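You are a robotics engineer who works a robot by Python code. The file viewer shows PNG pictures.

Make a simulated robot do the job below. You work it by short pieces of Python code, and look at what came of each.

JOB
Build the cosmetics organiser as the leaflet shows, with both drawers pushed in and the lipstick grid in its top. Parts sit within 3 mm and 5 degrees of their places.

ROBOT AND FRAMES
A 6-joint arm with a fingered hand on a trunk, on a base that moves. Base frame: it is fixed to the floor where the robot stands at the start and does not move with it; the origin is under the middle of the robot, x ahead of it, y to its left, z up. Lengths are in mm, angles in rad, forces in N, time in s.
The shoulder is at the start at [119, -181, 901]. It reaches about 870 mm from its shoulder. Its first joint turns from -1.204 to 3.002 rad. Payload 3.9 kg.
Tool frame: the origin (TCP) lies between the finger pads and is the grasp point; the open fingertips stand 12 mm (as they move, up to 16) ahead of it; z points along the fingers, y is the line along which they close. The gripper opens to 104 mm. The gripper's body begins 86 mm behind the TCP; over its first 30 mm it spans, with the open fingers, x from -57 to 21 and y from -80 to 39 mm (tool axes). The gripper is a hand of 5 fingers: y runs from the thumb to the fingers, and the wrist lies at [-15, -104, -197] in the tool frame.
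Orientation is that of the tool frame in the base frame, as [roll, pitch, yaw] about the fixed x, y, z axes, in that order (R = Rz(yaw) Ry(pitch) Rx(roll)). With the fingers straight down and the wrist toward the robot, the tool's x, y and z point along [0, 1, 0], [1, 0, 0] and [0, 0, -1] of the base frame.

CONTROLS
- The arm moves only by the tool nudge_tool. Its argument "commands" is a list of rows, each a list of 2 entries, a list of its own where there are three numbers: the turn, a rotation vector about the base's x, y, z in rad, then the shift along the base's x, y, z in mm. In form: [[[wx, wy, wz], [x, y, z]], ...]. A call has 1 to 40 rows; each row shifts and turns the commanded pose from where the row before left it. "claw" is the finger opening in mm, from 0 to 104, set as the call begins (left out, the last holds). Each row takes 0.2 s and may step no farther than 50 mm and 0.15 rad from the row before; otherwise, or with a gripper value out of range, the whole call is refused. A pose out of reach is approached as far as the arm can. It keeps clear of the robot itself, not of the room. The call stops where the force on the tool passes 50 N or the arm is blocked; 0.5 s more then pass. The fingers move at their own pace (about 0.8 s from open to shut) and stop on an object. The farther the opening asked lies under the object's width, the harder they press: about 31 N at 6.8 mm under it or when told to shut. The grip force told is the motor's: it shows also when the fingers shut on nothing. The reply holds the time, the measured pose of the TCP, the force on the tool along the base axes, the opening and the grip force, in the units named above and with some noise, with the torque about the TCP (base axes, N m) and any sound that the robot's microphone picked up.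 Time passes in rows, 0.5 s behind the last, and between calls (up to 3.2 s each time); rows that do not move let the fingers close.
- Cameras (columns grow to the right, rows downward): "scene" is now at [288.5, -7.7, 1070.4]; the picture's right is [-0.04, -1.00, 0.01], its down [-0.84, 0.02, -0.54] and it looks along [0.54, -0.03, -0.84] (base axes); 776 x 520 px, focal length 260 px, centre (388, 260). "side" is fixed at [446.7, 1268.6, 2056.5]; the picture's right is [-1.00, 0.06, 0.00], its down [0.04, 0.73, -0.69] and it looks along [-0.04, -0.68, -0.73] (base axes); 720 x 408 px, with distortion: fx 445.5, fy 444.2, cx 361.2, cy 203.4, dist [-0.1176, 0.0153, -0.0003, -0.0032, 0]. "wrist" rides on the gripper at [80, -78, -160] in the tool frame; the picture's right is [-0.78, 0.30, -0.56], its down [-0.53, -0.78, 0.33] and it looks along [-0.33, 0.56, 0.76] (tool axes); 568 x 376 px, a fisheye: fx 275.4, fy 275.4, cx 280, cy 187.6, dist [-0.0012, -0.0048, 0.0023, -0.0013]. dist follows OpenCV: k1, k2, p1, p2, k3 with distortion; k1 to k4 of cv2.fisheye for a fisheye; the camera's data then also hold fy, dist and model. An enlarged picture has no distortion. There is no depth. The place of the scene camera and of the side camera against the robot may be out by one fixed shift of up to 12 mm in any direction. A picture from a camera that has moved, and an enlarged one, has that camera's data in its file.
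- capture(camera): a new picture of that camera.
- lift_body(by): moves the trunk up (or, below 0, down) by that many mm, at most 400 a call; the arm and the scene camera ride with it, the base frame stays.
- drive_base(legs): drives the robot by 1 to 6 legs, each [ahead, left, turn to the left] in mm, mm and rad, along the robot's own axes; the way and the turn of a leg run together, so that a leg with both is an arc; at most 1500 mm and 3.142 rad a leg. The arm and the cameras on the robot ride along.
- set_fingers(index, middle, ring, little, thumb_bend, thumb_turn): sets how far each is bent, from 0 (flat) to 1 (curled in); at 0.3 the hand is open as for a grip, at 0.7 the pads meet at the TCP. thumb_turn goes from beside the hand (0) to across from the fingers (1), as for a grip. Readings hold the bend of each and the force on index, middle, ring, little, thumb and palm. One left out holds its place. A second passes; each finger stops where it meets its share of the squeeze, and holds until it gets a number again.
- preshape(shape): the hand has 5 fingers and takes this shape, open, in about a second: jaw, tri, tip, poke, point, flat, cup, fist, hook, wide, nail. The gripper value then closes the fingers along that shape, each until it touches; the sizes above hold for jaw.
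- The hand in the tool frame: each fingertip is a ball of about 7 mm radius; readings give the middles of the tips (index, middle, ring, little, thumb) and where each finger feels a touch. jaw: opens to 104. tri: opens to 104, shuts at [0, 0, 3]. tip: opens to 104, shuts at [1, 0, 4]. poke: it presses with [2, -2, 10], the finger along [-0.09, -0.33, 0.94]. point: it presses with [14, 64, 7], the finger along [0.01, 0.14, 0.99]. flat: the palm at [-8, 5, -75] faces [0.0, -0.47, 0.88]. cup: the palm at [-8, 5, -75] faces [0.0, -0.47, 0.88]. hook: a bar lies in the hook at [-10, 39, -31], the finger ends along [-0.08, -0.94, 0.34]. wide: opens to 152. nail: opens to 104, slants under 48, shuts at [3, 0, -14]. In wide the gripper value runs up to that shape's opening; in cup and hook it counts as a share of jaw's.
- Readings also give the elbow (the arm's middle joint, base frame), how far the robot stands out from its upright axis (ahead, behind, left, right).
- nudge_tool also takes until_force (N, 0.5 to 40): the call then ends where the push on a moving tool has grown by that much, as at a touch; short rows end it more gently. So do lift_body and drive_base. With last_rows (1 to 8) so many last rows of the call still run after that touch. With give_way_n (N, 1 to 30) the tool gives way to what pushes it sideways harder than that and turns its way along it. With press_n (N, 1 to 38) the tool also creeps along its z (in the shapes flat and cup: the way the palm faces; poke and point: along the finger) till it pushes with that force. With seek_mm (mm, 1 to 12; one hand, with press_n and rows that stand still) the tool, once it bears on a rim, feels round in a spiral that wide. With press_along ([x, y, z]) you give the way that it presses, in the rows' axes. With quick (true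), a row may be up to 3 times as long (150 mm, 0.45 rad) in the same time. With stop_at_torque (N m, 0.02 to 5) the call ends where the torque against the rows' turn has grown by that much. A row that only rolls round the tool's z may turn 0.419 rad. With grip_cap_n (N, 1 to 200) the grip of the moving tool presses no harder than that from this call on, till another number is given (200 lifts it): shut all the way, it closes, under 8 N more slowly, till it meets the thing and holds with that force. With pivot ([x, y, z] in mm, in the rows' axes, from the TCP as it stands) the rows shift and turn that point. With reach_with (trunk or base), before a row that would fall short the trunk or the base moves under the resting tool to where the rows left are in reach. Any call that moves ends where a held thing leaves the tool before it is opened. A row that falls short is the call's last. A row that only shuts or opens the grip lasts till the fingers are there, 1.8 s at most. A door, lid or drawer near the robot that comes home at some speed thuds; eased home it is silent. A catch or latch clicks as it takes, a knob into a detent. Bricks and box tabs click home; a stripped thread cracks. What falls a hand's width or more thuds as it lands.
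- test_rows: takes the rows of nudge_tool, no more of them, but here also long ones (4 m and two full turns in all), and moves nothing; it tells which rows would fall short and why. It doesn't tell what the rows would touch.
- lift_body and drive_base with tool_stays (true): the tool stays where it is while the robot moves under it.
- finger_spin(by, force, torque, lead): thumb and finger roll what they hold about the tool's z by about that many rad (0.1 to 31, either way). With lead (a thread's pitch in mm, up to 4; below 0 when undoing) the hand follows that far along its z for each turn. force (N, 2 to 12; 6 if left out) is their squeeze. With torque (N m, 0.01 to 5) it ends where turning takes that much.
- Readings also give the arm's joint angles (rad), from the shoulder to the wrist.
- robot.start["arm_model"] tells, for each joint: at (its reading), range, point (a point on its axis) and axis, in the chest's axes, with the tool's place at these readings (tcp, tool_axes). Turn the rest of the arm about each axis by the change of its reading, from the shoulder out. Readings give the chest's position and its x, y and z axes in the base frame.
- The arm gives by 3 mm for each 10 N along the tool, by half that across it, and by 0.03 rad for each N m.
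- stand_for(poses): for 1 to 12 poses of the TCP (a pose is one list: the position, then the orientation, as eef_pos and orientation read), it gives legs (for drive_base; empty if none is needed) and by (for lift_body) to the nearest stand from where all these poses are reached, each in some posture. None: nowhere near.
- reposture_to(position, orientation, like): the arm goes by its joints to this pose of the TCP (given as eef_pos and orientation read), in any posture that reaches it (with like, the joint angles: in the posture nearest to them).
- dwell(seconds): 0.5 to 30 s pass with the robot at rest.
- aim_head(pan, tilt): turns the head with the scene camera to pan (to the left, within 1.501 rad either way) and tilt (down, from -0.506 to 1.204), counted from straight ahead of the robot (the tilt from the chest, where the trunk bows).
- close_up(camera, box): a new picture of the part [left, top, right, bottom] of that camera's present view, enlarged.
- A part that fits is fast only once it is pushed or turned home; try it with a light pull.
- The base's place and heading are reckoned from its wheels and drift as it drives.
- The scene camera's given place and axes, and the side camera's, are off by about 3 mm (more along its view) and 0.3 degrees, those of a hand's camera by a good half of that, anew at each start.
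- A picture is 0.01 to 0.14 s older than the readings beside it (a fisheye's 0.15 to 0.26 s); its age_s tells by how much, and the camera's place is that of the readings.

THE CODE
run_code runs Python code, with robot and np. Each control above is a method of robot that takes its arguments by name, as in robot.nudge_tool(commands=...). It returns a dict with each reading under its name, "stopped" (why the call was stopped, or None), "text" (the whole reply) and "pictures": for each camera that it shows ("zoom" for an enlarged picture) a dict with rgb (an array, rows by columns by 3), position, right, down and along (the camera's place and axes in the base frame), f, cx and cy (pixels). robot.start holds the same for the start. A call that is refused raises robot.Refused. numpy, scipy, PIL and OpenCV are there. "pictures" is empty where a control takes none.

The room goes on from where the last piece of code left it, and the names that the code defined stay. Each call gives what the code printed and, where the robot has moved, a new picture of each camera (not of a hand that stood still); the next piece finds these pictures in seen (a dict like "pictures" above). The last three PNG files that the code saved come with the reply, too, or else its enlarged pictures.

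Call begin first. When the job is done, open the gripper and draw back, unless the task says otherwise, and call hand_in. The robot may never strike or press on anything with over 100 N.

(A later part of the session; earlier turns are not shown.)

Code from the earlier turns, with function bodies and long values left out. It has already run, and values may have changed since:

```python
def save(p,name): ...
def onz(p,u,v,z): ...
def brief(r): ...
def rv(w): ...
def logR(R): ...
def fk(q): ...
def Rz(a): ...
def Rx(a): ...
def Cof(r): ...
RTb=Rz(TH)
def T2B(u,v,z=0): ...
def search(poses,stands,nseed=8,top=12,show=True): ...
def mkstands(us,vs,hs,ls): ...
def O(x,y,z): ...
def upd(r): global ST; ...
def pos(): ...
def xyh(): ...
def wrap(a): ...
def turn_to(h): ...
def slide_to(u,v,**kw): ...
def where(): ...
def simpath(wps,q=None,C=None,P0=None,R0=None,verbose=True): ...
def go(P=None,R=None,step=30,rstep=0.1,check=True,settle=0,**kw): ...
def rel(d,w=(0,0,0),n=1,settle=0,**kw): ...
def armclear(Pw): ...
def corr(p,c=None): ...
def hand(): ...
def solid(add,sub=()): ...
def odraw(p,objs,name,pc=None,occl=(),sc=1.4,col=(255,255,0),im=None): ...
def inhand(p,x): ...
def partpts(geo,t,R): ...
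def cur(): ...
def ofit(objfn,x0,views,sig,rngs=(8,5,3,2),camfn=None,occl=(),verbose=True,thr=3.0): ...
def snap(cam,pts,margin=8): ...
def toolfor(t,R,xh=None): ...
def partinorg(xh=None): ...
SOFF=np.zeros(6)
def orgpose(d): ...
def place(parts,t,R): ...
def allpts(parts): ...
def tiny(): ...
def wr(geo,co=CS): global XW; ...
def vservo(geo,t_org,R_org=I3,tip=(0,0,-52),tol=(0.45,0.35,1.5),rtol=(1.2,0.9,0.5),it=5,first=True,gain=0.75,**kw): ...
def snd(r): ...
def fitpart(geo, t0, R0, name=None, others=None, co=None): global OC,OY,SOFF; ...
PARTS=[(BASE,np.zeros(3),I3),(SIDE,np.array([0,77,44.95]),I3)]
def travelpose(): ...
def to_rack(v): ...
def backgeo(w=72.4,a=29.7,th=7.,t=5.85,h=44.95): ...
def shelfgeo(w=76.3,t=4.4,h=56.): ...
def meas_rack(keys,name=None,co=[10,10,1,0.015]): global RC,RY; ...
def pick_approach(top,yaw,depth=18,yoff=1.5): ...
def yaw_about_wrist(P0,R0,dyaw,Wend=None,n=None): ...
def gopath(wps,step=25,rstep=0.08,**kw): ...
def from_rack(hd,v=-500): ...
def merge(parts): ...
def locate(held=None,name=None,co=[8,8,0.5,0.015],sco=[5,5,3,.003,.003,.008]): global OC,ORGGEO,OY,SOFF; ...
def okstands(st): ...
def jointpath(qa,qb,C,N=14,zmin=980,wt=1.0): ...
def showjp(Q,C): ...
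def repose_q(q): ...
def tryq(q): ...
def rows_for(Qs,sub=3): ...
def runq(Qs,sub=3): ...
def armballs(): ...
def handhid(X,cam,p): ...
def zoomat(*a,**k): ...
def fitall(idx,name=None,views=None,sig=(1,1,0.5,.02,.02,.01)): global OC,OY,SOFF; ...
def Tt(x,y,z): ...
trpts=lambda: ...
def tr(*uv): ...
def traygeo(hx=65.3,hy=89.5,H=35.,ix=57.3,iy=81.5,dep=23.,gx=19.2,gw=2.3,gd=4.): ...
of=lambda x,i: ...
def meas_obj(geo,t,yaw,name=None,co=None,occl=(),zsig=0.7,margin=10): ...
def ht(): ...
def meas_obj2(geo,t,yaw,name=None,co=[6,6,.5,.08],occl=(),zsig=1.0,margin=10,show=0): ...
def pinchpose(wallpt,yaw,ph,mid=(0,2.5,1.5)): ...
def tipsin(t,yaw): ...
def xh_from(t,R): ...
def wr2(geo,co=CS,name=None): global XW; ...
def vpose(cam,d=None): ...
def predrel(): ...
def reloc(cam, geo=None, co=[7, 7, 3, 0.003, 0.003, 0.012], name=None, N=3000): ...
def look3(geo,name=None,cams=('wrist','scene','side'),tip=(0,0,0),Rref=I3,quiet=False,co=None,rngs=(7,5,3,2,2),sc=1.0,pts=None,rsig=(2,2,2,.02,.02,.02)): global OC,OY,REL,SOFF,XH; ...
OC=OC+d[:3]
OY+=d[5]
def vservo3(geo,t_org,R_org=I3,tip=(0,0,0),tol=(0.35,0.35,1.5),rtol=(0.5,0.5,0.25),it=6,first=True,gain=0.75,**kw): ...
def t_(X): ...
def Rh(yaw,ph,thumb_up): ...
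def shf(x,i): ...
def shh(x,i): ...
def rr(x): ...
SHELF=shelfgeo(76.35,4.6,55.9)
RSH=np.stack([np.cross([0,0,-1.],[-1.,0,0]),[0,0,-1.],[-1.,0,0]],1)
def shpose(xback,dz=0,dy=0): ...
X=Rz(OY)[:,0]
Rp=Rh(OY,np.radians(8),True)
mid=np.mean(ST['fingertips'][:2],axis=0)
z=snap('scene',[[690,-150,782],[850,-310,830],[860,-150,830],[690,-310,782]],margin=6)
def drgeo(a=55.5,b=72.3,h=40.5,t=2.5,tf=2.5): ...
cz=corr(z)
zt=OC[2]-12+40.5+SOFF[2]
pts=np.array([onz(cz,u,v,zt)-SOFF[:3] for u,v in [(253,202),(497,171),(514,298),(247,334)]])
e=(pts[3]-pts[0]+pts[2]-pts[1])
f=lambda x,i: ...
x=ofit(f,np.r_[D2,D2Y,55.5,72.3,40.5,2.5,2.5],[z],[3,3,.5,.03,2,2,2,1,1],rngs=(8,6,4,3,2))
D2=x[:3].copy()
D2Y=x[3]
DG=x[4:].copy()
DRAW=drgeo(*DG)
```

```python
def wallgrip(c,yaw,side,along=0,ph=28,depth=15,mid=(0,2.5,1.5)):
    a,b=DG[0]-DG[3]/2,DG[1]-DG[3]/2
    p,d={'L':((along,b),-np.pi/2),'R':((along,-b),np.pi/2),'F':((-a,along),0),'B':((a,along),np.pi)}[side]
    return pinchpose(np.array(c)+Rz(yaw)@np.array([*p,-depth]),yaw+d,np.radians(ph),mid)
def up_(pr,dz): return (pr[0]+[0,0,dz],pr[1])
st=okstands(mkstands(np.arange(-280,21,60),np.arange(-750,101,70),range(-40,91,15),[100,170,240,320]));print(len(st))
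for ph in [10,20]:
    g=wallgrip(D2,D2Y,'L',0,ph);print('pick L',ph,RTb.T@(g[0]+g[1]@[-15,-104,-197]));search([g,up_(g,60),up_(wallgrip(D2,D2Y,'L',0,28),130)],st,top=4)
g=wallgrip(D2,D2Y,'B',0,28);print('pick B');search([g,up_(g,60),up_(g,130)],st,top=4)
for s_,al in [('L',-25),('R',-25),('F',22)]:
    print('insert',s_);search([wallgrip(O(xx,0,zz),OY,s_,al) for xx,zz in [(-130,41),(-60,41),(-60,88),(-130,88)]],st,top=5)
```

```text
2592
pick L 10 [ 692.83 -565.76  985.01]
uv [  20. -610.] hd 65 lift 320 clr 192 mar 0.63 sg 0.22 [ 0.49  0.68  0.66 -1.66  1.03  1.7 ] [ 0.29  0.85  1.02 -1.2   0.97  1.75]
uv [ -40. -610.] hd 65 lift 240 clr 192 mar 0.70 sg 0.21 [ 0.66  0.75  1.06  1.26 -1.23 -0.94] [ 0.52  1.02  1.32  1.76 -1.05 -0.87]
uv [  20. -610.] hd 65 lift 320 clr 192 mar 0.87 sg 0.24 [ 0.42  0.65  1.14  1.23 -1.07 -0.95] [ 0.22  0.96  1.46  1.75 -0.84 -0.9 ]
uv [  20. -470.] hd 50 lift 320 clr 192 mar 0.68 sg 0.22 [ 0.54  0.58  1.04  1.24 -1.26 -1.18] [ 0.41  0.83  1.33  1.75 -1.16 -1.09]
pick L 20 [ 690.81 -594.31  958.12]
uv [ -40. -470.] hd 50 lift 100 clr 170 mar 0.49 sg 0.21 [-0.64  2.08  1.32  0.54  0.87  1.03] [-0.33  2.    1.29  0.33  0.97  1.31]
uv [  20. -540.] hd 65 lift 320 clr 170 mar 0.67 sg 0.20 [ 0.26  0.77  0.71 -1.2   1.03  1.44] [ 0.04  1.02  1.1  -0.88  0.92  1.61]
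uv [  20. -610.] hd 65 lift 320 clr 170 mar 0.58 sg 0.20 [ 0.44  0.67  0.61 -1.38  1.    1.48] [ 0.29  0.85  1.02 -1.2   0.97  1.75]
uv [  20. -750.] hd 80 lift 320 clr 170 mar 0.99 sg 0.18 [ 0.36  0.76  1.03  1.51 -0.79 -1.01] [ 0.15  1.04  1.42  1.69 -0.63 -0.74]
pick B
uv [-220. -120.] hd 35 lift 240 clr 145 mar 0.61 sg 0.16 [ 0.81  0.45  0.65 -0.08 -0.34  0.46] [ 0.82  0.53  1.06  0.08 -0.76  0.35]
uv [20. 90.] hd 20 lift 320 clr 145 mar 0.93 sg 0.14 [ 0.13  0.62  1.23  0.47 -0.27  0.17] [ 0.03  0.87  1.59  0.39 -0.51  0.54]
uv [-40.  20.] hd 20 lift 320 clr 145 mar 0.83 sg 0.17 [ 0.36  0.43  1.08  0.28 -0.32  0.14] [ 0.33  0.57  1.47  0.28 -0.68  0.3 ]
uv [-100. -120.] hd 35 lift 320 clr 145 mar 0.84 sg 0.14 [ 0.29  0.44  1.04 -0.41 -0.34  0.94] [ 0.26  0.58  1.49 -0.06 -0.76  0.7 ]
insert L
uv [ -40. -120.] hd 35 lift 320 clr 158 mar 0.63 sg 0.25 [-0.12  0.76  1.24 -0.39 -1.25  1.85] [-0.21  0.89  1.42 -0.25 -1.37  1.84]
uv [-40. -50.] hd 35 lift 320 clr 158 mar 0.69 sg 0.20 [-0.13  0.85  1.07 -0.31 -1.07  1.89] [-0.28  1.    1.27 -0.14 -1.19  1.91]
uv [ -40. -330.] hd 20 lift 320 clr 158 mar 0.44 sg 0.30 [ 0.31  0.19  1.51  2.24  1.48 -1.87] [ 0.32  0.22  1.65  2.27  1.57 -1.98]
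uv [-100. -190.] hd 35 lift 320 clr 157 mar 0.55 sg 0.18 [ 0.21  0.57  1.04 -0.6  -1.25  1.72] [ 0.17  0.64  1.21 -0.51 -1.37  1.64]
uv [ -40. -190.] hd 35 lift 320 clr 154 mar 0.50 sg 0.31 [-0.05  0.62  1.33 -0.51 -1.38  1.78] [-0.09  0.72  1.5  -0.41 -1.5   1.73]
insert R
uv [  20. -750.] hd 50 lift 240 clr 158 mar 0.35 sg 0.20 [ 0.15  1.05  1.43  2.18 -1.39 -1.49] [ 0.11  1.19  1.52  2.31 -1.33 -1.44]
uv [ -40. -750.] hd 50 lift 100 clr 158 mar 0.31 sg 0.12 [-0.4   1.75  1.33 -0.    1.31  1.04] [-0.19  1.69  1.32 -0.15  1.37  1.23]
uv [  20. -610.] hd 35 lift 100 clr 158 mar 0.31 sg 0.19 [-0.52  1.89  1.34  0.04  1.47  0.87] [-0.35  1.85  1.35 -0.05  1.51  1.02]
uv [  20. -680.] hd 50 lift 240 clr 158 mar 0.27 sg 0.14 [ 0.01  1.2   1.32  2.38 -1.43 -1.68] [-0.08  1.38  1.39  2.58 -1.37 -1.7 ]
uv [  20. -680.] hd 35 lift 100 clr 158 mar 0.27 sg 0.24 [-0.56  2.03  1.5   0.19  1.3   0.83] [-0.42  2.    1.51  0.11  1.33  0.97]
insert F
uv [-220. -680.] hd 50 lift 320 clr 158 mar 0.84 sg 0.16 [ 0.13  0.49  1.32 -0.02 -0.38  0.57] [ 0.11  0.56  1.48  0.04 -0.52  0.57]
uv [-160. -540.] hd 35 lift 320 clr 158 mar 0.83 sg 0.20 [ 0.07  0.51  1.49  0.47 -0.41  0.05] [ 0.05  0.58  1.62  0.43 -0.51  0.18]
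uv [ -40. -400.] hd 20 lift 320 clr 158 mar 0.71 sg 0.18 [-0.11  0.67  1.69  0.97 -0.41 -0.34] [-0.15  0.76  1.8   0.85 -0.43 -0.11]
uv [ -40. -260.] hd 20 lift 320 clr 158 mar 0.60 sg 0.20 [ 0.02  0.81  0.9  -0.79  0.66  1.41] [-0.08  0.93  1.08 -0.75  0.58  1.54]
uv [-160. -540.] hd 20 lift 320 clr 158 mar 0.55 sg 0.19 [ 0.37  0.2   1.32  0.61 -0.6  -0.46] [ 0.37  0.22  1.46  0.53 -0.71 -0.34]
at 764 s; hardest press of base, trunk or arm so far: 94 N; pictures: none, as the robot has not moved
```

```python
_ac0=armclear
def boxd(pts,c,yaw,half):
    q=np.abs((pts-c)@Rz(yaw))-half;return np.linalg.norm(np.maximum(q,0),axis=-1)
def armclear(Pw):
    s=np.linspace(0,1,8)[None,:,None]
    pts=np.concatenate([Pw[:,k:k+1]*(1-s)+Pw[:,k+1:k+2]*s for k in (1,2,3,4)],1)
    return np.minimum(_ac0(Pw),boxd(pts,OC+[0,0,56],OY,np.array([66,90,69])).min(1))
st=okstands(mkstands([-80,-40,0],np.arange(-720,-400,50),range(45,86,10),[200,240,280,320]))
for ph in [12,18]:
    g=wallgrip(D2,D2Y,'L',-28,ph);print('pick L',ph,RTb.T@(g[0]+g[1]@[-15,-104,-197]));o=search([g,up_(g,60),up_(wallgrip(D2,D2Y,'L',-28,28),130)],st,top=8)
st=okstands(mkstands([-160,-130,-100],np.arange(-350,-40,40),range(15,56,10),[200,240,280,320]))
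o=search([wallgrip(O(xx,0,zz),OY,'L',-28) for xx,zz in [(-135,41),(-60,41),(-60,88),(-135,88),(-150,170)]],st,top=10)
```

```text
pick L 12 [ 720.33 -573.82  980.04]
uv [   0. -720.] hd 75 lift 200 clr 28 mar 0.73 sg 0.20 [ 0.65  0.89  0.76 -1.64  1.1   1.97] [ 0.52  1.07  1.   -1.23  0.99  2.01]
uv [  -0. -620.] hd 65 lift 280 clr 28 mar 0.37 sg 0.14 [ 0.74  0.7   0.41 -1.68  1.11  1.58] [ 0.55  0.85  0.81 -1.31  1.12  1.74]
uv [  -0. -420.] hd 65 lift 280 clr 28 mar 0.53 sg 0.06 [ 0.24  1.    0.57 -1.15  1.22  1.41] [-0.24  1.29  0.92 -0.35  1.11  1.33]
uv [ -40. -520.] hd 65 lift 200 clr 28 mar 0.67 sg 0.12 [ 0.54  1.03  1.1   1.63 -1.23 -1.02] [ 0.4   1.33  1.2   2.19 -1.08 -1.08]
uv [  -0. -620.] hd 65 lift 280 clr 28 mar 0.79 sg 0.18 [ 0.64  0.68  0.94  1.27 -1.15 -1.06] [ 0.48  0.93  1.28  1.7  -1.02 -0.93]
uv [   0. -470.] hd 65 lift 280 clr 28 mar 0.56 sg 0.12 [ 0.34  0.94  0.6  -1.29  1.18  1.49] [ 0.03  1.17  0.92 -0.67  1.1   1.5 ]
uv [ -40. -570.] hd 65 lift 200 clr 28 mar 0.68 sg 0.17 [ 0.67  0.9   1.06  1.44 -1.27 -0.97] [ 0.58  1.16  1.23  1.91 -1.13 -0.93]
uv [   0. -720.] hd 65 lift 240 clr 28 mar 0.72 sg 0.16 [ 0.9   0.52  0.83  1.03 -1.18 -0.98] [ 0.78  0.7   1.23  1.35 -1.14 -0.79]
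pick L 18 [ 719.12 -590.96  963.89]
uv [  -0. -620.] hd 45 lift 240 clr 13 mar 0.33 sg 0.00 [ 1.2   0.28  0.36  1.06 -1.18 -1.38] [ 1.01  0.37  1.02  1.21 -1.35 -0.99]
uv [   0. -470.] hd 65 lift 280 clr 13 mar 0.25 sg 0.11 [ 0.23  1.04  1.02  1.95 -1.06 -1.32] [-0.06  1.42  1.19  2.61 -0.92 -1.43]
uv [  -0. -420.] hd 65 lift 280 clr 13 mar 0.45 sg 0.06 [ 0.26  0.97  0.49 -1.05  1.26  1.3 ] [-0.24  1.29  0.92 -0.35  1.11  1.33]
uv [   0. -470.] hd 65 lift 320 clr 13 mar 0.05 sg 0.03 [ 0.61  0.83  0.09 -1.31  1.27  1.12] [ 0.16  1.04  0.76 -0.84  1.17  1.45]
uv [ -40. -620.] hd 65 lift 200 clr 13 mar 0.73 sg 0.18 [ 0.76  0.81  0.99  1.43 -1.21 -1.03] [ 0.74  0.99  1.21  1.68 -1.18 -0.86]
uv [ -40. -720.] hd 65 lift 200 clr 13 mar 0.58 sg 0.08 [ 1.1   0.58  0.61  1.16 -1.18 -1.14] [ 1.01  0.7   1.03  1.33 -1.25 -0.86]
uv [   0. -570.] hd 65 lift 200 clr 13 mar 0.85 sg 0.15 [ 0.44  0.95  0.89 -1.31  1.12  1.77] [ 0.36  1.16  1.08 -0.99  1.06  1.87]
uv [   0. -570.] hd 65 lift 320 clr 13 mar 0.68 sg 0.11 [ 0.6   0.74  0.72  1.55 -1.1  -1.37] [ 0.35  0.99  1.18  1.88 -1.   -1.12]
uv [-100. -270.] hd 25 lift 280 clr 124 mar 0.42 sg 0.23 [ 0.42  0.27  1.14 -0.88 -1.34  1.52] [ 0.46  0.35  1.5  -0.77 -1.59  1.2 ]
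uv [-100. -270.] hd 15 lift 280 clr 124 mar 0.38 sg 0.17 [ 0.54  0.23  1.32  2.31  1.37 -1.95] [ 0.58  0.32  1.66  2.42  1.63 -2.23]
uv [-130. -190.] hd 25 lift 240 clr 124 mar 0.46 sg 0.19 [ 0.51  0.45  1.1  -0.71 -1.29  1.44] [ 0.56  0.56  1.42 -0.56 -1.55  1.17]
uv [-130. -110.] hd 25 lift 240 clr 124 mar 0.34 sg 0.11 [ 0.52  0.59  0.97 -0.6  -1.14  1.46] [ 0.52  0.74  1.32 -0.39 -1.42  1.22]
uv [-100. -350.] hd 25 lift 280 clr 124 mar 0.39 sg 0.22 [ 0.46  0.11  1.12 -1.03 -1.41  1.54] [ 0.51  0.14  1.47 -0.98 -1.61  1.18]
uv [-100. -190.] hd 35 lift 320 clr 124 mar 0.41 sg 0.18 [ 0.17  0.58  1.07 -0.58 -1.26  1.73] [ 0.03  0.84  1.54 -0.29 -1.6   1.6 ]
uv [-130. -270.] hd 35 lift 280 clr 124 mar 0.31 sg 0.22 [ 0.33  0.47  1.15 -0.69 -1.42  1.6 ] [ 0.32  0.62  1.53 -0.53 -1.7   1.36]
uv [-100. -350.] hd 15 lift 240 clr 124 mar 0.30 sg 0.25 [ 0.56  0.06  1.51  2.15  1.5  -2.07] [ 0.66  0.09  1.79  2.17  1.71 -2.39]
uv [-100. -150.] hd 15 lift 240 clr 124 mar 0.50 sg 0.17 [ 0.6   0.32  1.04 -0.81 -1.16  1.37] [ 0.66  0.4   1.36 -0.66 -1.42  1.06]
uv [-100. -270.] hd 25 lift 320 clr 124 mar 0.29 sg 0.11 [ 0.43  0.25  0.95 -0.94 -1.25  1.65] [ 0.41  0.32  1.4  -0.8  -1.51  1.3 ]
at 764 s; hardest press of base, trunk or arm so far: 94 N; pictures: none, as the robot has not moved
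```

```python
TZ=D2[2]
def seqs(T,rot):
    g=wallgrip(D2,D2Y,'B',0);Ty=D2Y+np.radians(rot);Tc=T2B(*T,TZ)
    pl=wallgrip(Tc,Ty,'B',0);mid=wallgrip((D2+Tc)/2,D2Y+np.radians(rot/2),'B',0)
    s1=[up_(g,60),g,up_(g,80),up_(mid,80),up_(pl,80),pl,up_(pl,60)]
    g2=wallgrip(Tc,Ty,'L',-28);m2=wallgrip(Tc,Ty+wrap(OY-Ty)/2,'L',-28)
    s2=[up_(g2,60),g2,up_(g2,60),up_(m2,60)]+[wallgrip(O(xx,0,zz),OY,'L',-28) for xx,zz in [(-150,88),(-135,41),(-60,41),(-60,88)]]
    return s1,s2
st=okstands(mkstands([-190,-160,-130,-100,-70],np.arange(-470,-100,40),range(5,46,10),[160,200,240,280,320]))
s1,s2=seqs((460,-670),-60)
print('s1');o=search(s1,st,top=6)
print('s2');o=search(s2,st,top=6)
```

```text
s1
uv [ -70. -110.] hd 25 lift 320 clr 144 mar 0.63 sg 0.16 [ 0.35  0.3   1.31 -0.15 -0.57  0.48] [-0.14  0.7   1.57 -0.45 -1.33  1.64]
uv [-100. -150.] hd 35 lift 320 clr 144 mar 0.48 sg 0.15 [ 0.28  0.43  1.3  -0.26 -0.58  0.77] [-0.33  0.86  1.64 -0.3  -1.47  1.86]
uv [-100. -350.] hd 35 lift 320 clr 143 mar 0.37 sg 0.15 [ 0.51  0.02  1.07 -0.8  -0.64  0.93] [ 0.06  0.22  1.63 -0.91 -1.6   1.49]
uv [-100. -110.] hd 15 lift 280 clr 142 mar 0.49 sg 0.18 [ 0.64  0.09  1.14 -0.1  -0.61  0.2 ] [ 0.26  0.45  1.45 -0.62 -1.24  1.29]
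uv [-100. -310.] hd 35 lift 320 clr 142 mar 0.36 sg 0.16 [ 0.46  0.09  1.15 -0.67 -0.64  0.86] [-0.    0.34  1.66 -0.8  -1.6   1.53]
uv [-190. -110.] hd 25 lift 240 clr 142 mar 0.64 sg 0.17 [ 0.84  0.3   0.91 -0.03 -0.58  0.27] [ 0.37  0.65  1.33 -0.46 -1.31  1.34]
s2
uv [ -70. -390.] hd 15 lift 280 clr 124 mar 0.23 sg 0.10 [-0.38  1.07  1.67 -0.79  0.26  1.72] [ 0.78 -0.17  0.72 -1.27 -1.38  1.6 ]
uv [ -70. -350.] hd 15 lift 280 clr 124 mar 0.30 sg 0.06 [-0.45  1.14  1.63 -0.4   0.28  1.39] [ 0.76 -0.1   0.78 -1.22 -1.34  1.55]
at 764 s; hardest press of base, trunk or arm so far: 94 N; pictures: none, as the robot has not moved
```

```python
go(pos()+[0,0,190]-X*40,step=25);where()
slide_to(-230,-335)
S=mkstands([-110],[-140],[25],[300])
g=wallgrip(D2,D2Y,'B',0)
o=search([(g[0]+[0,0,230]+RTb@np.array([-120,-120,0]),g[1]@Rx(0.25))]+s1,S,top=4,nseed=30)
qa=[a for a in o if a[1][1][5]<0][0][1][0];C=Cof(ST);p,R,_=fk(qa);print(RTb.T@(C[0]+C[1]@p))
```

```text
robot uv [ -83.08 -336.99] hd 20.1 lift 300.0 q [ 0.24  1.25  1.44 -1.64  0.99 -0.39] tcp uv [ 539.84 -717.34 1067.2 ] elbow uv [  70.01 -814.02 1146.6 ]
uv [-110. -140.] hd 25 lift 300 clr 144 mar 0.60 sg 0.15 [ 0.3   0.93  1.91  0.55 -1.28  0.59] [ 0.05  0.6   1.51 -0.53 -1.36  1.5 ]
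[ 364.31 -716.79 1034.45]
at 768 s; hardest press of base, trunk or arm so far: 94 N; pictures: scene, wrist, side
```

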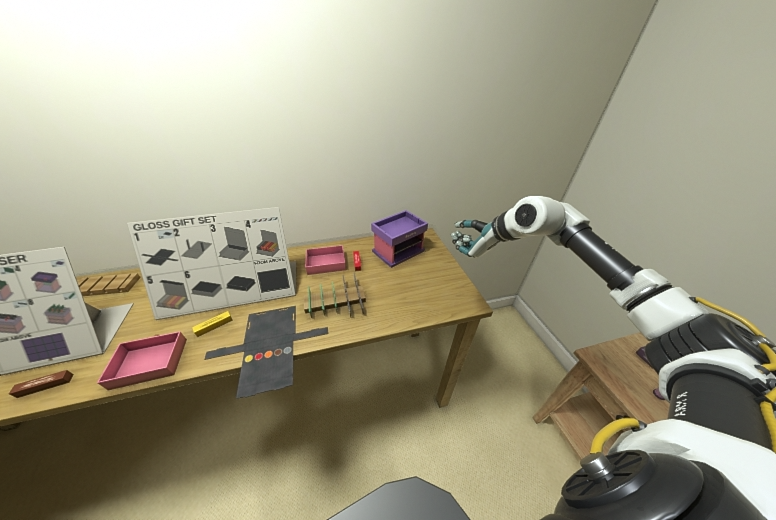

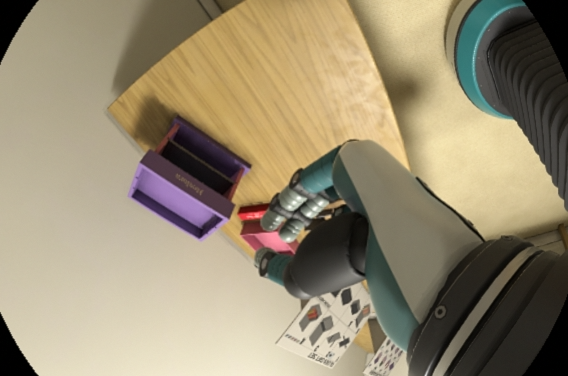

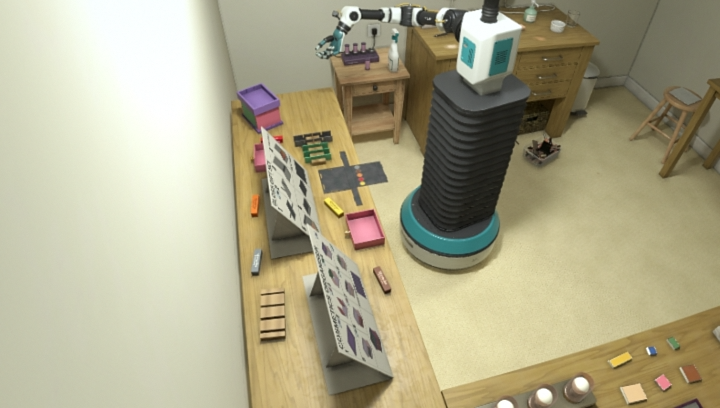

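```python
repose_q(qa);where()
turn_to(np.radians(25));slide_to(-230,-140);slide_to(-115,-140);where();print(ST['stopped'])
upd(robot.aim_head(pan=-0.5,tilt=0.65))
upd(robot.set_fingers(index=0.53,middle=0.53,thumb_bend=0.62,thumb_turn=1.0));hand()
g=wallgrip(D2,D2Y,'B',0)
go(g[0]+[0,0,110]+RTb@np.array([-30,-20,0]),g[1],settle=2);where()
OC0=OC.copy();locate(name='ab');D2=D2+(OC-OC0)
D2,D2Y=meas_obj2(DRAW,D2,D2Y,name='c.png')
```

```text
rp None [ 0.27  0.96  1.93  0.56 -1.27  0.62] dq 0.03 gf 0.0
robot uv [-226.76 -332.37] hd 19.9 lift 300.0 q [ 0.27  0.96  1.93  0.56 -1.27  0.62] tcp uv [ 363.29 -715.96 1034.1 ] elbow uv [ -62.25 -762.47 1063.9 ]
robot uv [-118.21 -140.  ] hd 24.8 lift 300.0 q [ 0.27  0.96  1.93  0.56 -1.26  0.62] tcp uv [ 507.74 -472.04 1033.1 ] elbow uv [  86.3  -556.34 1067.4 ]
None
fingers gap 32.8 bend [0.53, 0.53, 0.95, 0.96, 0.61, 1.0] ff [0.1, 0.0, 0.0, 0.0, 0.1, 0.1] tips [[5.9, 28.9, 3.2], [-11.3, 28.0, 4.2], [-25.1, -6.9, -55.9], [-37.6, -8.0, -61.7], [-0.5, -18.2, 3.5]]
robot uv [-118.32 -140.08] hd 24.8 lift 300.0 q [ 0.44  0.31  1.46 -0.07 -0.79  0.39] tcp uv [ 607.27 -368.86  919.2 ] elbow uv [ 121.3  -366.53  962.3 ]
fit [(74, 0.39, 0.59)] coarse 0.75 org [ 793.98 -526.01  793.94] 31.3 delta [-3.06 -2.59 -0.58]
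fit [(727, 0.18, 0.95)] coarse 0.84 SOFF [ 0.61  4.99 14.4 ] [ 0.14 -0.16  0.37]
coarse 0.75 fit [(431, 0.27, 0.94), (75, 0.69, 0.65)] obj [ 745.43 -231.78  819.17] -174.34 delta [ 4.62  0.79 -3.27] soff [-0.11  1.68 13.74]
at 781 s; hardest press of base, trunk or arm so far: 94 N; pictures: scene, wrist, side, a.png, b.png, c.png
```

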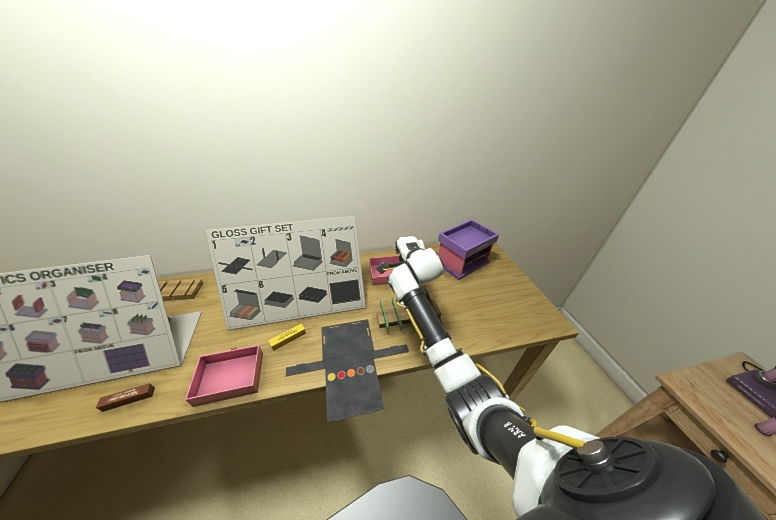

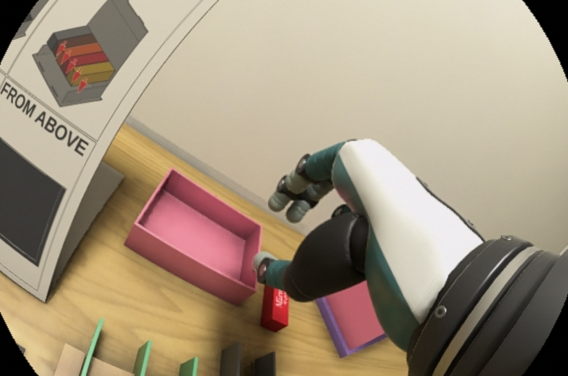

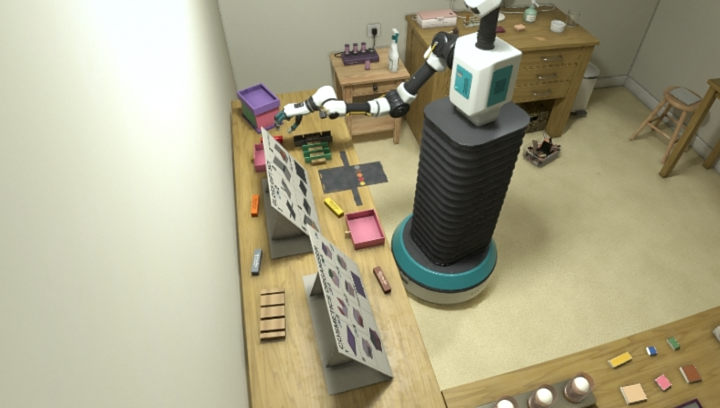

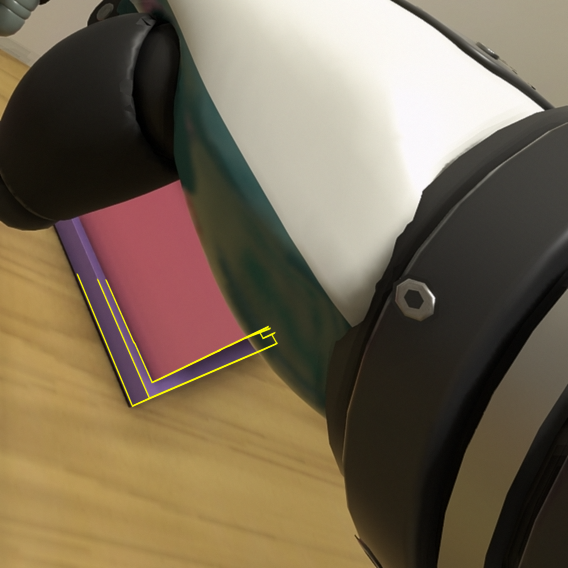

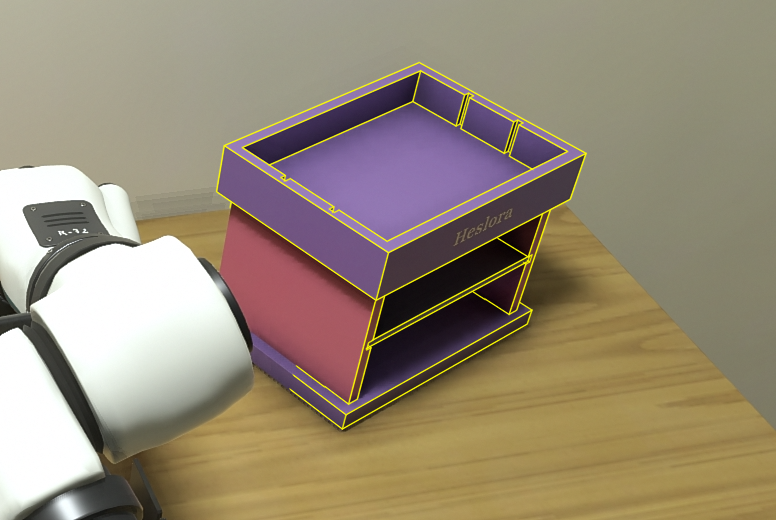

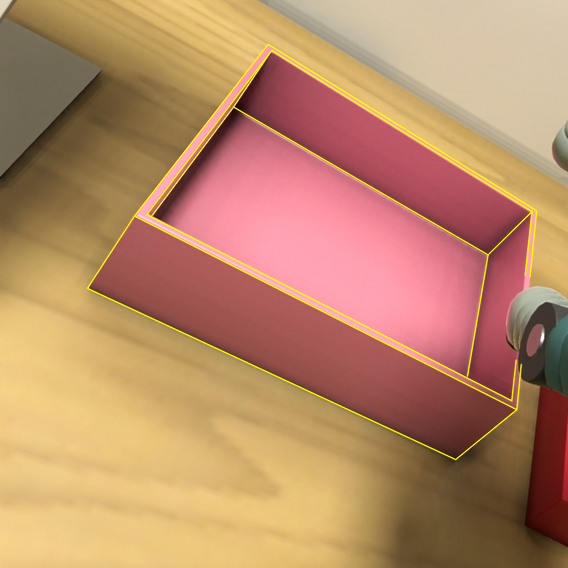

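```python
zd1=snap('wrist',partpts(DRAW,D2,Rz(D2Y)),margin=10)
g=wallgrip(D2,D2Y,'B',0)
go(g[0]+[0,0,50],g[1],settle=2)
zd2=snap('wrist',partpts(DRAW,D2,Rz(D2Y)),margin=10)
f=lambda x,i:[(drgeo(*x[4:9]),x[:3]+[0,0,x[6]]+i*x[9:12],Rz(x[3]))]
x=ofit(f,np.r_[D2[:2],782,D2Y,DG,0,0,0],[zd1,zd2],[3,3,.7,.03,2,2,2,1,1,.7,.7,.7],rngs=(8,6,4,3,2));print(x[:3],np.degrees(x[3]),x[4:],ofit.sd);odraw(zd2,f(x,1),'a.png',sc=1.2)
print(tipsin(f(x,1)[0][1],x[3]))
```

```text
fit [(428, 0.18, 0.94), (346, 0.25, 0.93)] [ 743.2  -231.41  781.83] -174.33060209051027 [54.89 70.89 39.1   2.72  3.1   0.89  1.32  0.68] [0.65 0.11 0.65 0.   0.22 0.2  0.14 0.06 0.28 0.25 0.09 0.28]
[[31.19 -1.79 42.6 ]
 [31.59 15.41 41.29]
 [90.9  28.93 77.62]
 [94.68 41.41 82.2 ]
 [72.53  4.41 19.97]]
at 782 s; hardest press of base, trunk or arm so far: 94 N; pictures: scene, wrist, side, a.png
```

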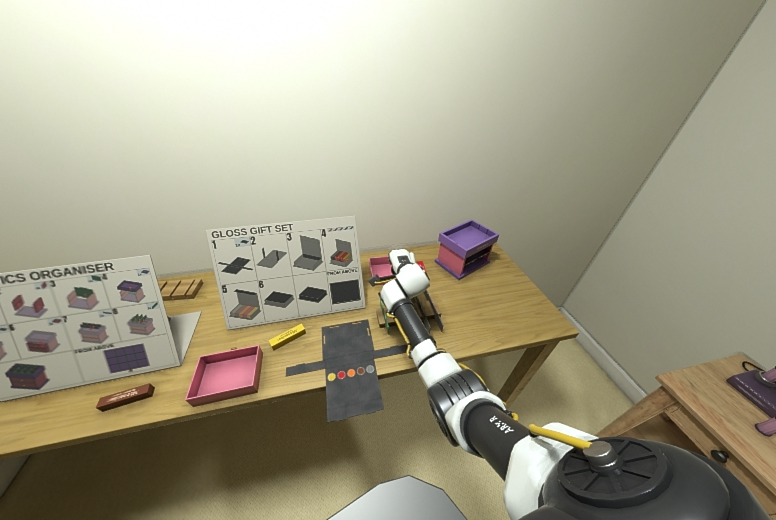

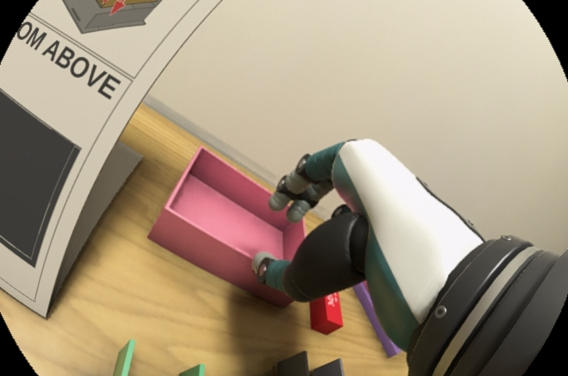

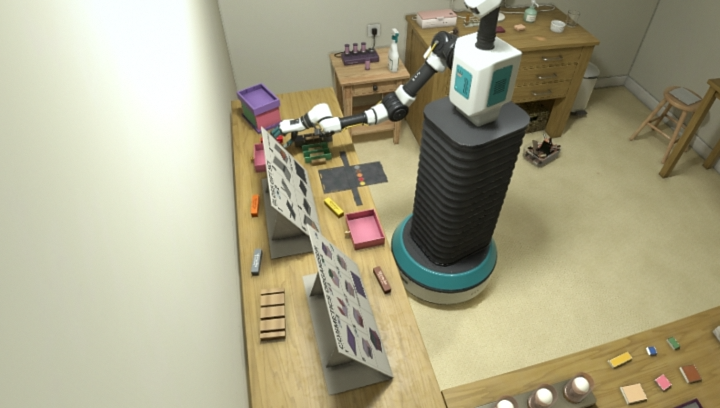

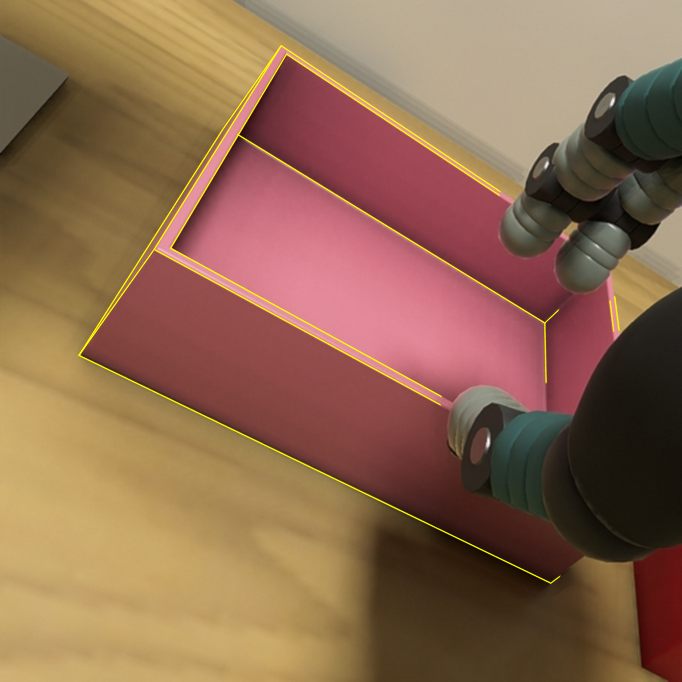

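```python
DG=np.array([55.1,71.2,39.3,2.7,3.0]);DRAW=drgeo(*DG);D2=f(x,1)[0][1].copy();D2Y=x[3]
def wallgrip(c,yaw,side,along=0,ph=24,depth=16,mid=(0,9,1.5)):
    a,b=DG[0]-DG[3]/2,DG[1]-DG[3]/2
    p,d={'L':((along,b),-np.pi/2),'R':((along,-b),np.pi/2),'F':((-a,along),0),'B':((a,along),np.pi)}[side]
    return pinchpose(np.array(c)+Rz(yaw)@np.array([*p,-depth]),yaw+d,np.radians(ph),mid)
def grabwall(c,yaw,side,along=0,capn=18,**kw):
    g=wallgrip(c,yaw,side,along,**kw)
    upd(robot.set_fingers(index=0.53,middle=0.53,thumb_bend=0.715,thumb_turn=1.0))
    go(g[0]+[0,0,42],g[1],settle=1);print(tipsin(c,yaw)[[0,1,4]])
    go(*g,step=5,until_force=2,settle=2,grip_cap_n=capn);brief(ST);print(tipsin(c,yaw)[[0,1,4]])
    if ST['stopped']: return False
    upd(robot.set_fingers(index=0.585,middle=0.585,thumb_bend=0.735,thumb_turn=1.0))
    upd(robot.set_fingers(index=0.8,middle=0.8,thumb_bend=0.88,thumb_turn=1.0));upd(robot.dwell(seconds=0.5));ht();print(tipsin(c,yaw)[[0,1,4]])
    return True
if grabwall(D2,D2Y,'B'):
    XW=xh_from(D2,Rz(D2Y));wr(DRAW,co=[2,3,1,.02,.02,.04])
    rel([0,0,25],n=10,until_force=5,settle=3);ht();t,R=wr2(DRAW,co=[2,3,3,.06,.03,.06],name='ab')
```

```text
[[34.34 -7.77 34.38]
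 [34.72  9.43 33.07]
 [65.85 -2.03 20.82]]
stop: None | pos [ 682.4 -236.6  802.9] ori [2.723, -0.003, 1.672] F [-0.2, 0.3, 0.4] M [0.06, -0.03, 0.01] gap 20.7 gf 0.0
[[ 34.34  -5.55  -9.87]
 [ 34.72  11.64 -11.2 ]
 [ 65.87   0.18 -23.37]]
fingers gap 0.0 bend [0.59, 0.61, 0.95, 0.96, 0.77, 1.0] ff [8.7, 7.1, 0.1, 0.0, 15.5, 0.1] tips [[9.0, 22.5, 4.1], [-11.9, 18.7, 4.1], [-25.1, -6.9, -55.9], [-37.6, -8.0, -61.7], [5.6, 11.9, -7.4]]
   F [0.09, 0.39, 0.21] M [-0.02, -0.05, 0.01] [[10.0, 18.4, 2.1], [-9.7, 14.6, 0.7], None, None, [3.3, 14.8, -1.7]]
[[ 39.76  -8.67 -13.22]
 [ 43.16  12.24 -14.82]
 [ 54.12  -5.21  -7.07]]
788.4 [-4.48 69.83  9.47] [ 18.76 -21.25  95.68] [(248, 0.08, 0.96)] [ 8.7  7.1 15.5]
fingers gap 0.0 bend [0.59, 0.61, 0.95, 0.96, 0.76, 1.0] ff [10.2, 7.8, 0.0, 0.0, 17.8, 0.0] tips [[9.0, 22.5, 4.1], [-10.8, 19.9, 3.0], [-25.1, -6.9, -55.9], [-37.6, -8.0, -61.7], [5.6, 11.9, -7.4]]
   F [0.04, 0.02, -1.12] M [-0.01, 0.1, 0.0] [[10.2, 18.3, -0.1], [-9.7, 16.2, 1.2], None, None, [2.9, 14.4, -0.3]]
791.2 ih [-3.45 68.82 14.73] [ 23.24 -25.05  93.75] world [ 750.18 -233.2   839.53] ypr [179.77  -6.5    0.06] [(247, 0.2, 0.84), (22, 0.07, 0.91)]
at 791 s; hardest press of base, trunk or arm so far: 94 N; pictures: scene, wrist, side, a.png, b.png
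```

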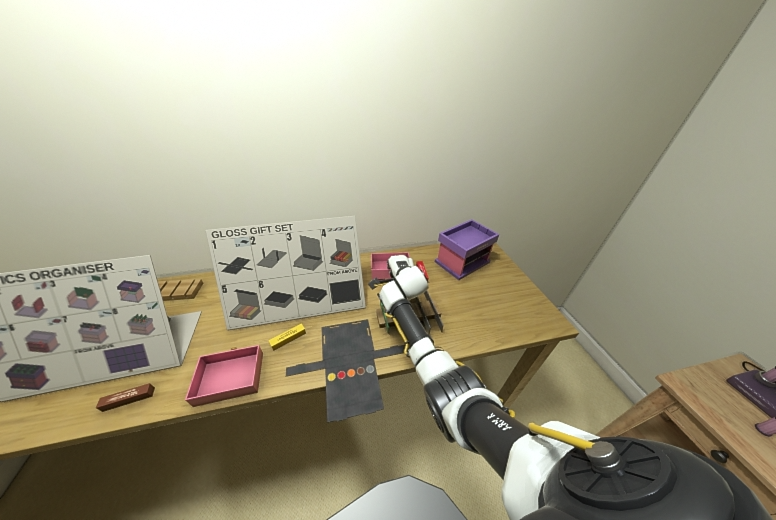

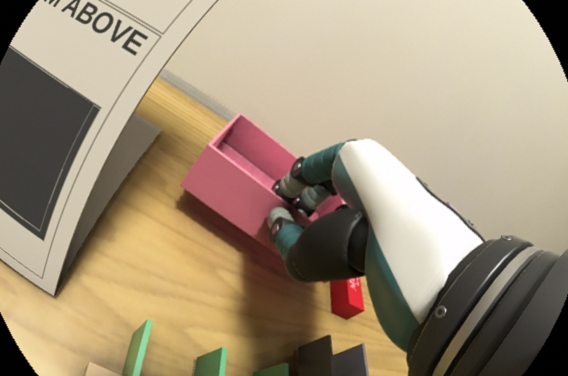

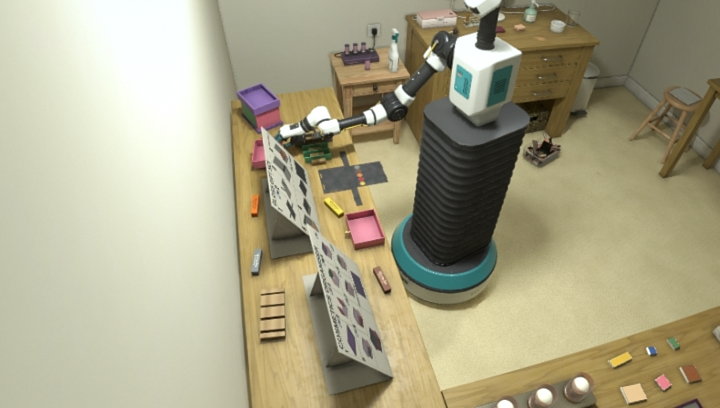

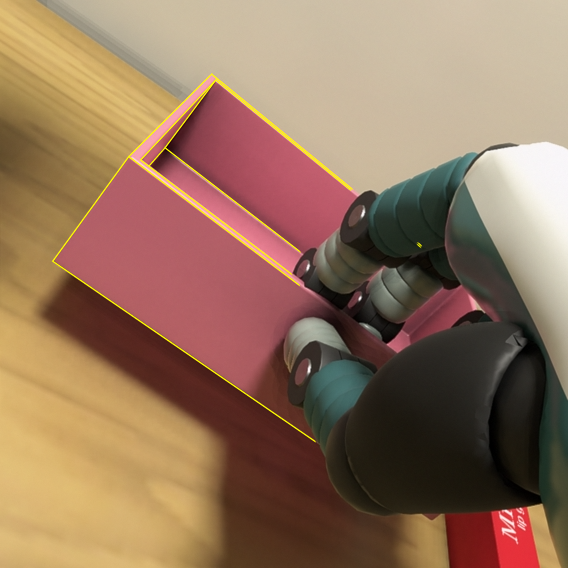

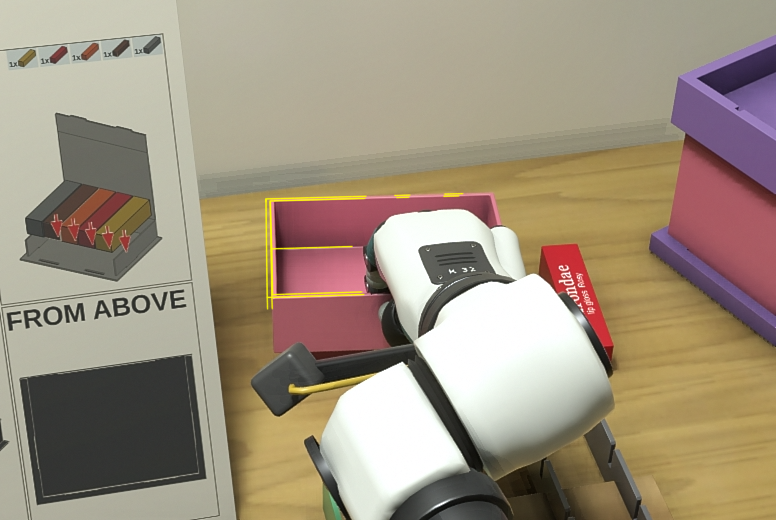

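```python
XH=XW.copy();TZ=782+DG[2]
Ty=D2Y+np.radians(-62);Tc=T2B(455,-660,TZ)
wps=[toolfor(D2+[0,0,85],Rz(D2Y)),toolfor(T2B(560,-385,TZ+85),Rz(D2Y-0.25)),toolfor(T2B(470,-520,TZ+85),Rz(D2Y-0.7)),toolfor(Tc+[0,0,70],Rz(Ty)),toolfor(Tc+[0,0,15],Rz(Ty))]
ok,_=simpath(wps)
if ok:
    for w_ in wps:
        go(*w_,step=15,rstep=0.05,until_force=6)
        if ST['stopped']: break
    upd(robot.dwell(seconds=0.5));ht();where()
    t,R=wr2(DRAW,co=[2,3,3,.04,.03,.04],name='ab')
```

```text
sim ok mar 0.64 sg 0.28 clr 145 [ 0.02  0.51  1.4  -0.7  -1.19  1.59]
fingers gap 0.0 bend [0.59, 0.6, 0.95, 0.96, 0.76, 1.0] ff [10.5, 8.4, 0.0, 0.1, 18.5, 0.0] tips [[9.0, 22.5, 4.1], [-11.5, 20.8, 3.9], [-25.1, -6.9, -55.9], [-37.6, -8.0, -61.7], [4.4, 13.1, -8.0]]
   F [-0.46, -0.3, -1.43] M [0.08, 0.05, -0.07] [[10.5, 19.2, 0.3], [-10.7, 16.5, 1.5], None, None, [1.4, 15.4, -0.8]]
robot uv [-118.32 -140.08] hd 24.8 lift 300.0 q [ 0.01  0.51  1.41 -0.69 -1.2   1.59] tcp uv [ 424.18 -600.99  813.3 ] elbow uv [  12.58 -458.45  948.6 ]
815.2 ih [-0.97 68.71 15.8 ] [ 23.88 -26.5   90.56] world [ 563.36 -570.22  833.07] ypr [126.1   -1.79   1.31] [(215, 0.22, 0.93), (209, 0.19, 0.97)]
at 815 s; hardest press of base, trunk or arm so far: 94 N; pictures: scene, wrist, side, a.png, b.png
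```

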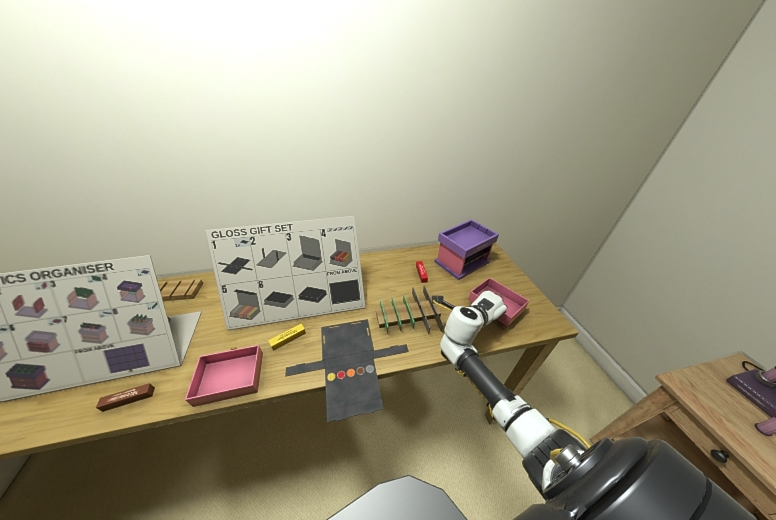

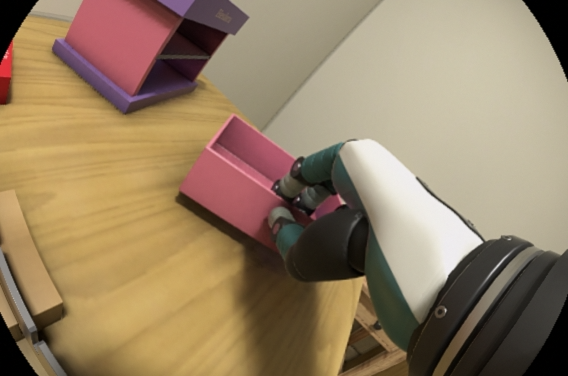

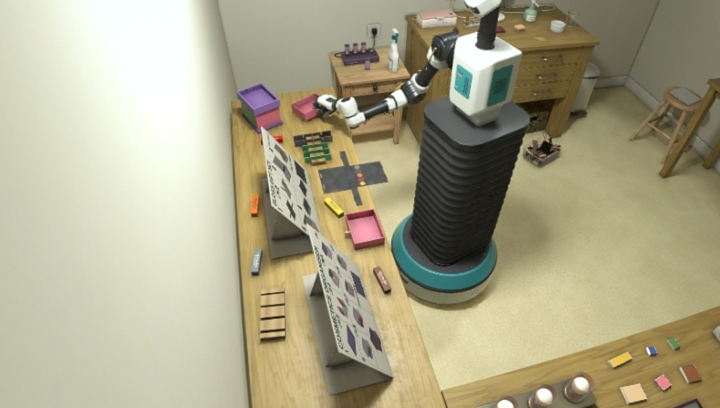

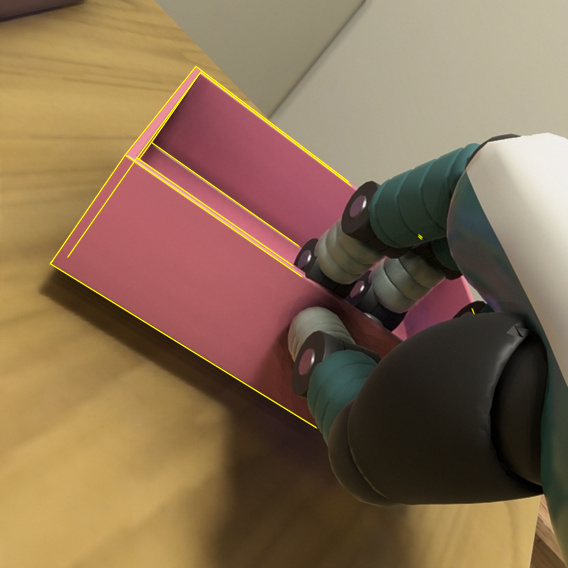

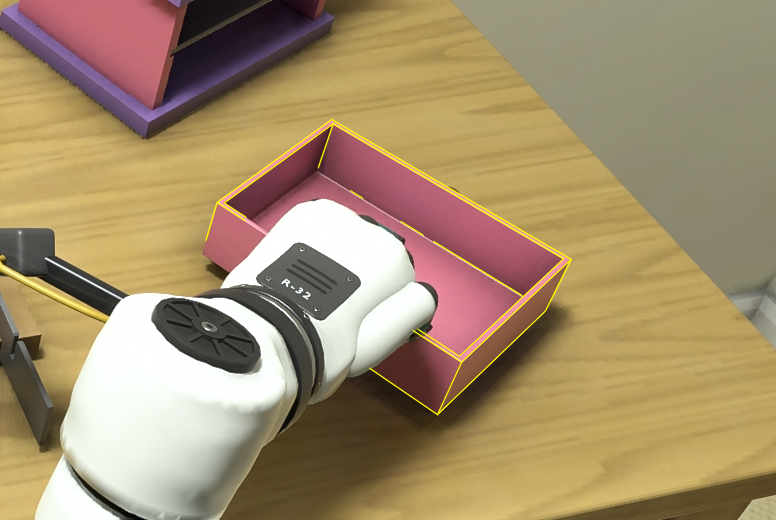

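```python
XH=XW.copy();x_,y_,h_=xyh()
for T in [(455,-660),(480,-640),(470,-600)]:
  for yw in [115,100,90]:
    Ty=np.radians(yw);Tc=T2B(*T,TZ);pl=toolfor(Tc,Rz(Ty))
    g2=wallgrip(Tc,Ty,'L',-28);m2=wallgrip(Tc,Ty+wrap(OY-Ty)/2,'L',-28,ph=30);mm=wallgrip(Tc,Ty,'L',-28);mm=(Tc+[0,0,90],rv(logR(g2[1]@pl[1].T)/2)@pl[1])
    wps=[up_(pl,12),pl,up_(pl,70),mm,up_(g2,60),g2,up_(g2,40),up_(m2,40)]+[wallgrip(O(xx,0,zz),OY,'L',-28,ph=30) for xx,zz in [(-150,60),(-135,41),(-62,41),(-62,88)]]
    print(T,yw,end=' ');simpath(wps)
```

```text
(455, -660) 115 sim fails at [ 562.7  -570.96  911.3 ] e [0.06] [-0.8   1.57  1.56 -0.34 -0.69  2.36]
(455, -660) 100 sim fails at [ 544.54 -581.27  899.23] e [0.07] [-0.81  1.54  1.61 -0.28 -0.76  2.32]
(455, -660) 90 sim fails at [ 533.19 -581.46  893.19] e [0.02] [-0.66  1.36  1.66 -0.2  -0.87  2.06]
(480, -640) 115 sim fails at [ 568.97 -561.58  899.23] e [0.02] [-0.75  1.51  1.42 -0.66 -0.42  2.51]
(480, -640) 100 sim fails at [ 547.53 -567.54  887.15] e [0.12] [-0.48  1.18  1.53 -0.34 -0.47  1.82]
(480, -640) 90 sim fails at [ 581.12 -480.3   810.36] e [0.18] [ 1.    0.28  0.03 -1.07 -1.36  2.2 ]
(470, -600) 115 sim fails at [ 552.18 -523.93  899.23] e [0.11] [-0.45  1.17  1.63 -0.31 -0.51  1.71]
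(470, -600) 100 sim fails at [ 530.74 -529.89  887.15] e [0.07] [-0.66  1.34  1.67 -0.41 -0.64  2.07]
(470, -600) 90 sim fails at [ 517.87 -526.77  881.12] e [0.03] [-0.78  1.43  1.73 -0.35 -0.79  2.19]
at 815 s; hardest press of base, trunk or arm so far: 94 N; pictures: none, as the robot has not moved
```

```python
Ty=np.radians(118);Tc=T2B(465,-650,TZ)
go(*toolfor(Tc+[0,0,8],Rz(Ty)),step=8,rstep=0.04,settle=1)
rel([0,0,-14],n=14,until_force=1.5,settle=2);brief(ST);ht()
t,R=inhand(cur(),XH);print(t)
def release():
    upd(robot.set_fingers(index=0.56,middle=0.56,thumb_bend=0.76,thumb_turn=1.0))
    upd(robot.set_fingers(index=0.5,middle=0.5,thumb_bend=0.69,thumb_turn=1.0));ht()
release()
rel([0,0,60],n=12,until_force=2.5,settle=2);brief(ST)
Tc,Ty=meas_obj2(DRAW,np.r_[t[:2],TZ],Ty,name='a.png',show=1)
```

```text
stop: stopped in row 13: the force on the tool changed by as much as was asked; the commanded pose now lies on the row's line, as far along as the tool got | pos [ 536.3 -500.2  795.7] ori [2.577, -0.013, 0.547] F [0.1, 0.6, -0.1] M [0.08, 0.01, 0.0] gap 0.4 gf 18.6
fingers gap 0.4 bend [0.59, 0.6, 0.95, 0.96, 0.76, 1.0] ff [10.6, 8.5, 0.0, 0.0, 18.5, 0.0] tips [[9.0, 22.5, 4.1], [-11.5, 20.8, 3.9], [-25.1, -6.9, -55.9], [-37.6, -8.0, -61.7], [4.4, 13.1, -8.0]]
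   F [0.1, 0.6, -0.1] M [0.08, 0.01, 0.0] [[10.2, 26.0, -12.3], [-10.9, 17.7, 0.8], None, None, [1.1, 14.7, -0.7]]
[ 569.8  -557.66  819.11]
fingers gap 27.5 bend [0.5, 0.5, 0.95, 0.96, 0.69, 1.0] ff [0.1, 0.1, 0.0, 0.0, 0.2, 0.0] tips [[7.0, 32.8, 3.9], [-10.4, 32.6, 4.2], [-25.1, -6.9, -55.9], [-37.6, -8.0, -61.7], [0.0, -9.7, 3.2]]
   F [0.24, 0.11, -0.25] M [0.01, -0.04, 0.01] None
stop: None | pos [ 536.9 -500.   857. ] ori [2.576, -0.013, 0.548] F [-0.1, 0.0, -0.3] M [-0.01, -0.02, -0.03] gap 27.8 gf 0.0
coarse 0.77 fit [(303, 0.2, 0.9), (193, 0.36, 0.9)] obj [ 567.32 -556.88  820.08] 118.09 delta [-2.49  0.78 -1.22] soff [-1.16  3.44 13.58]
at 825 s; hardest press of base, trunk or arm so far: 94 N; pictures: scene, wrist, side, a.png
```

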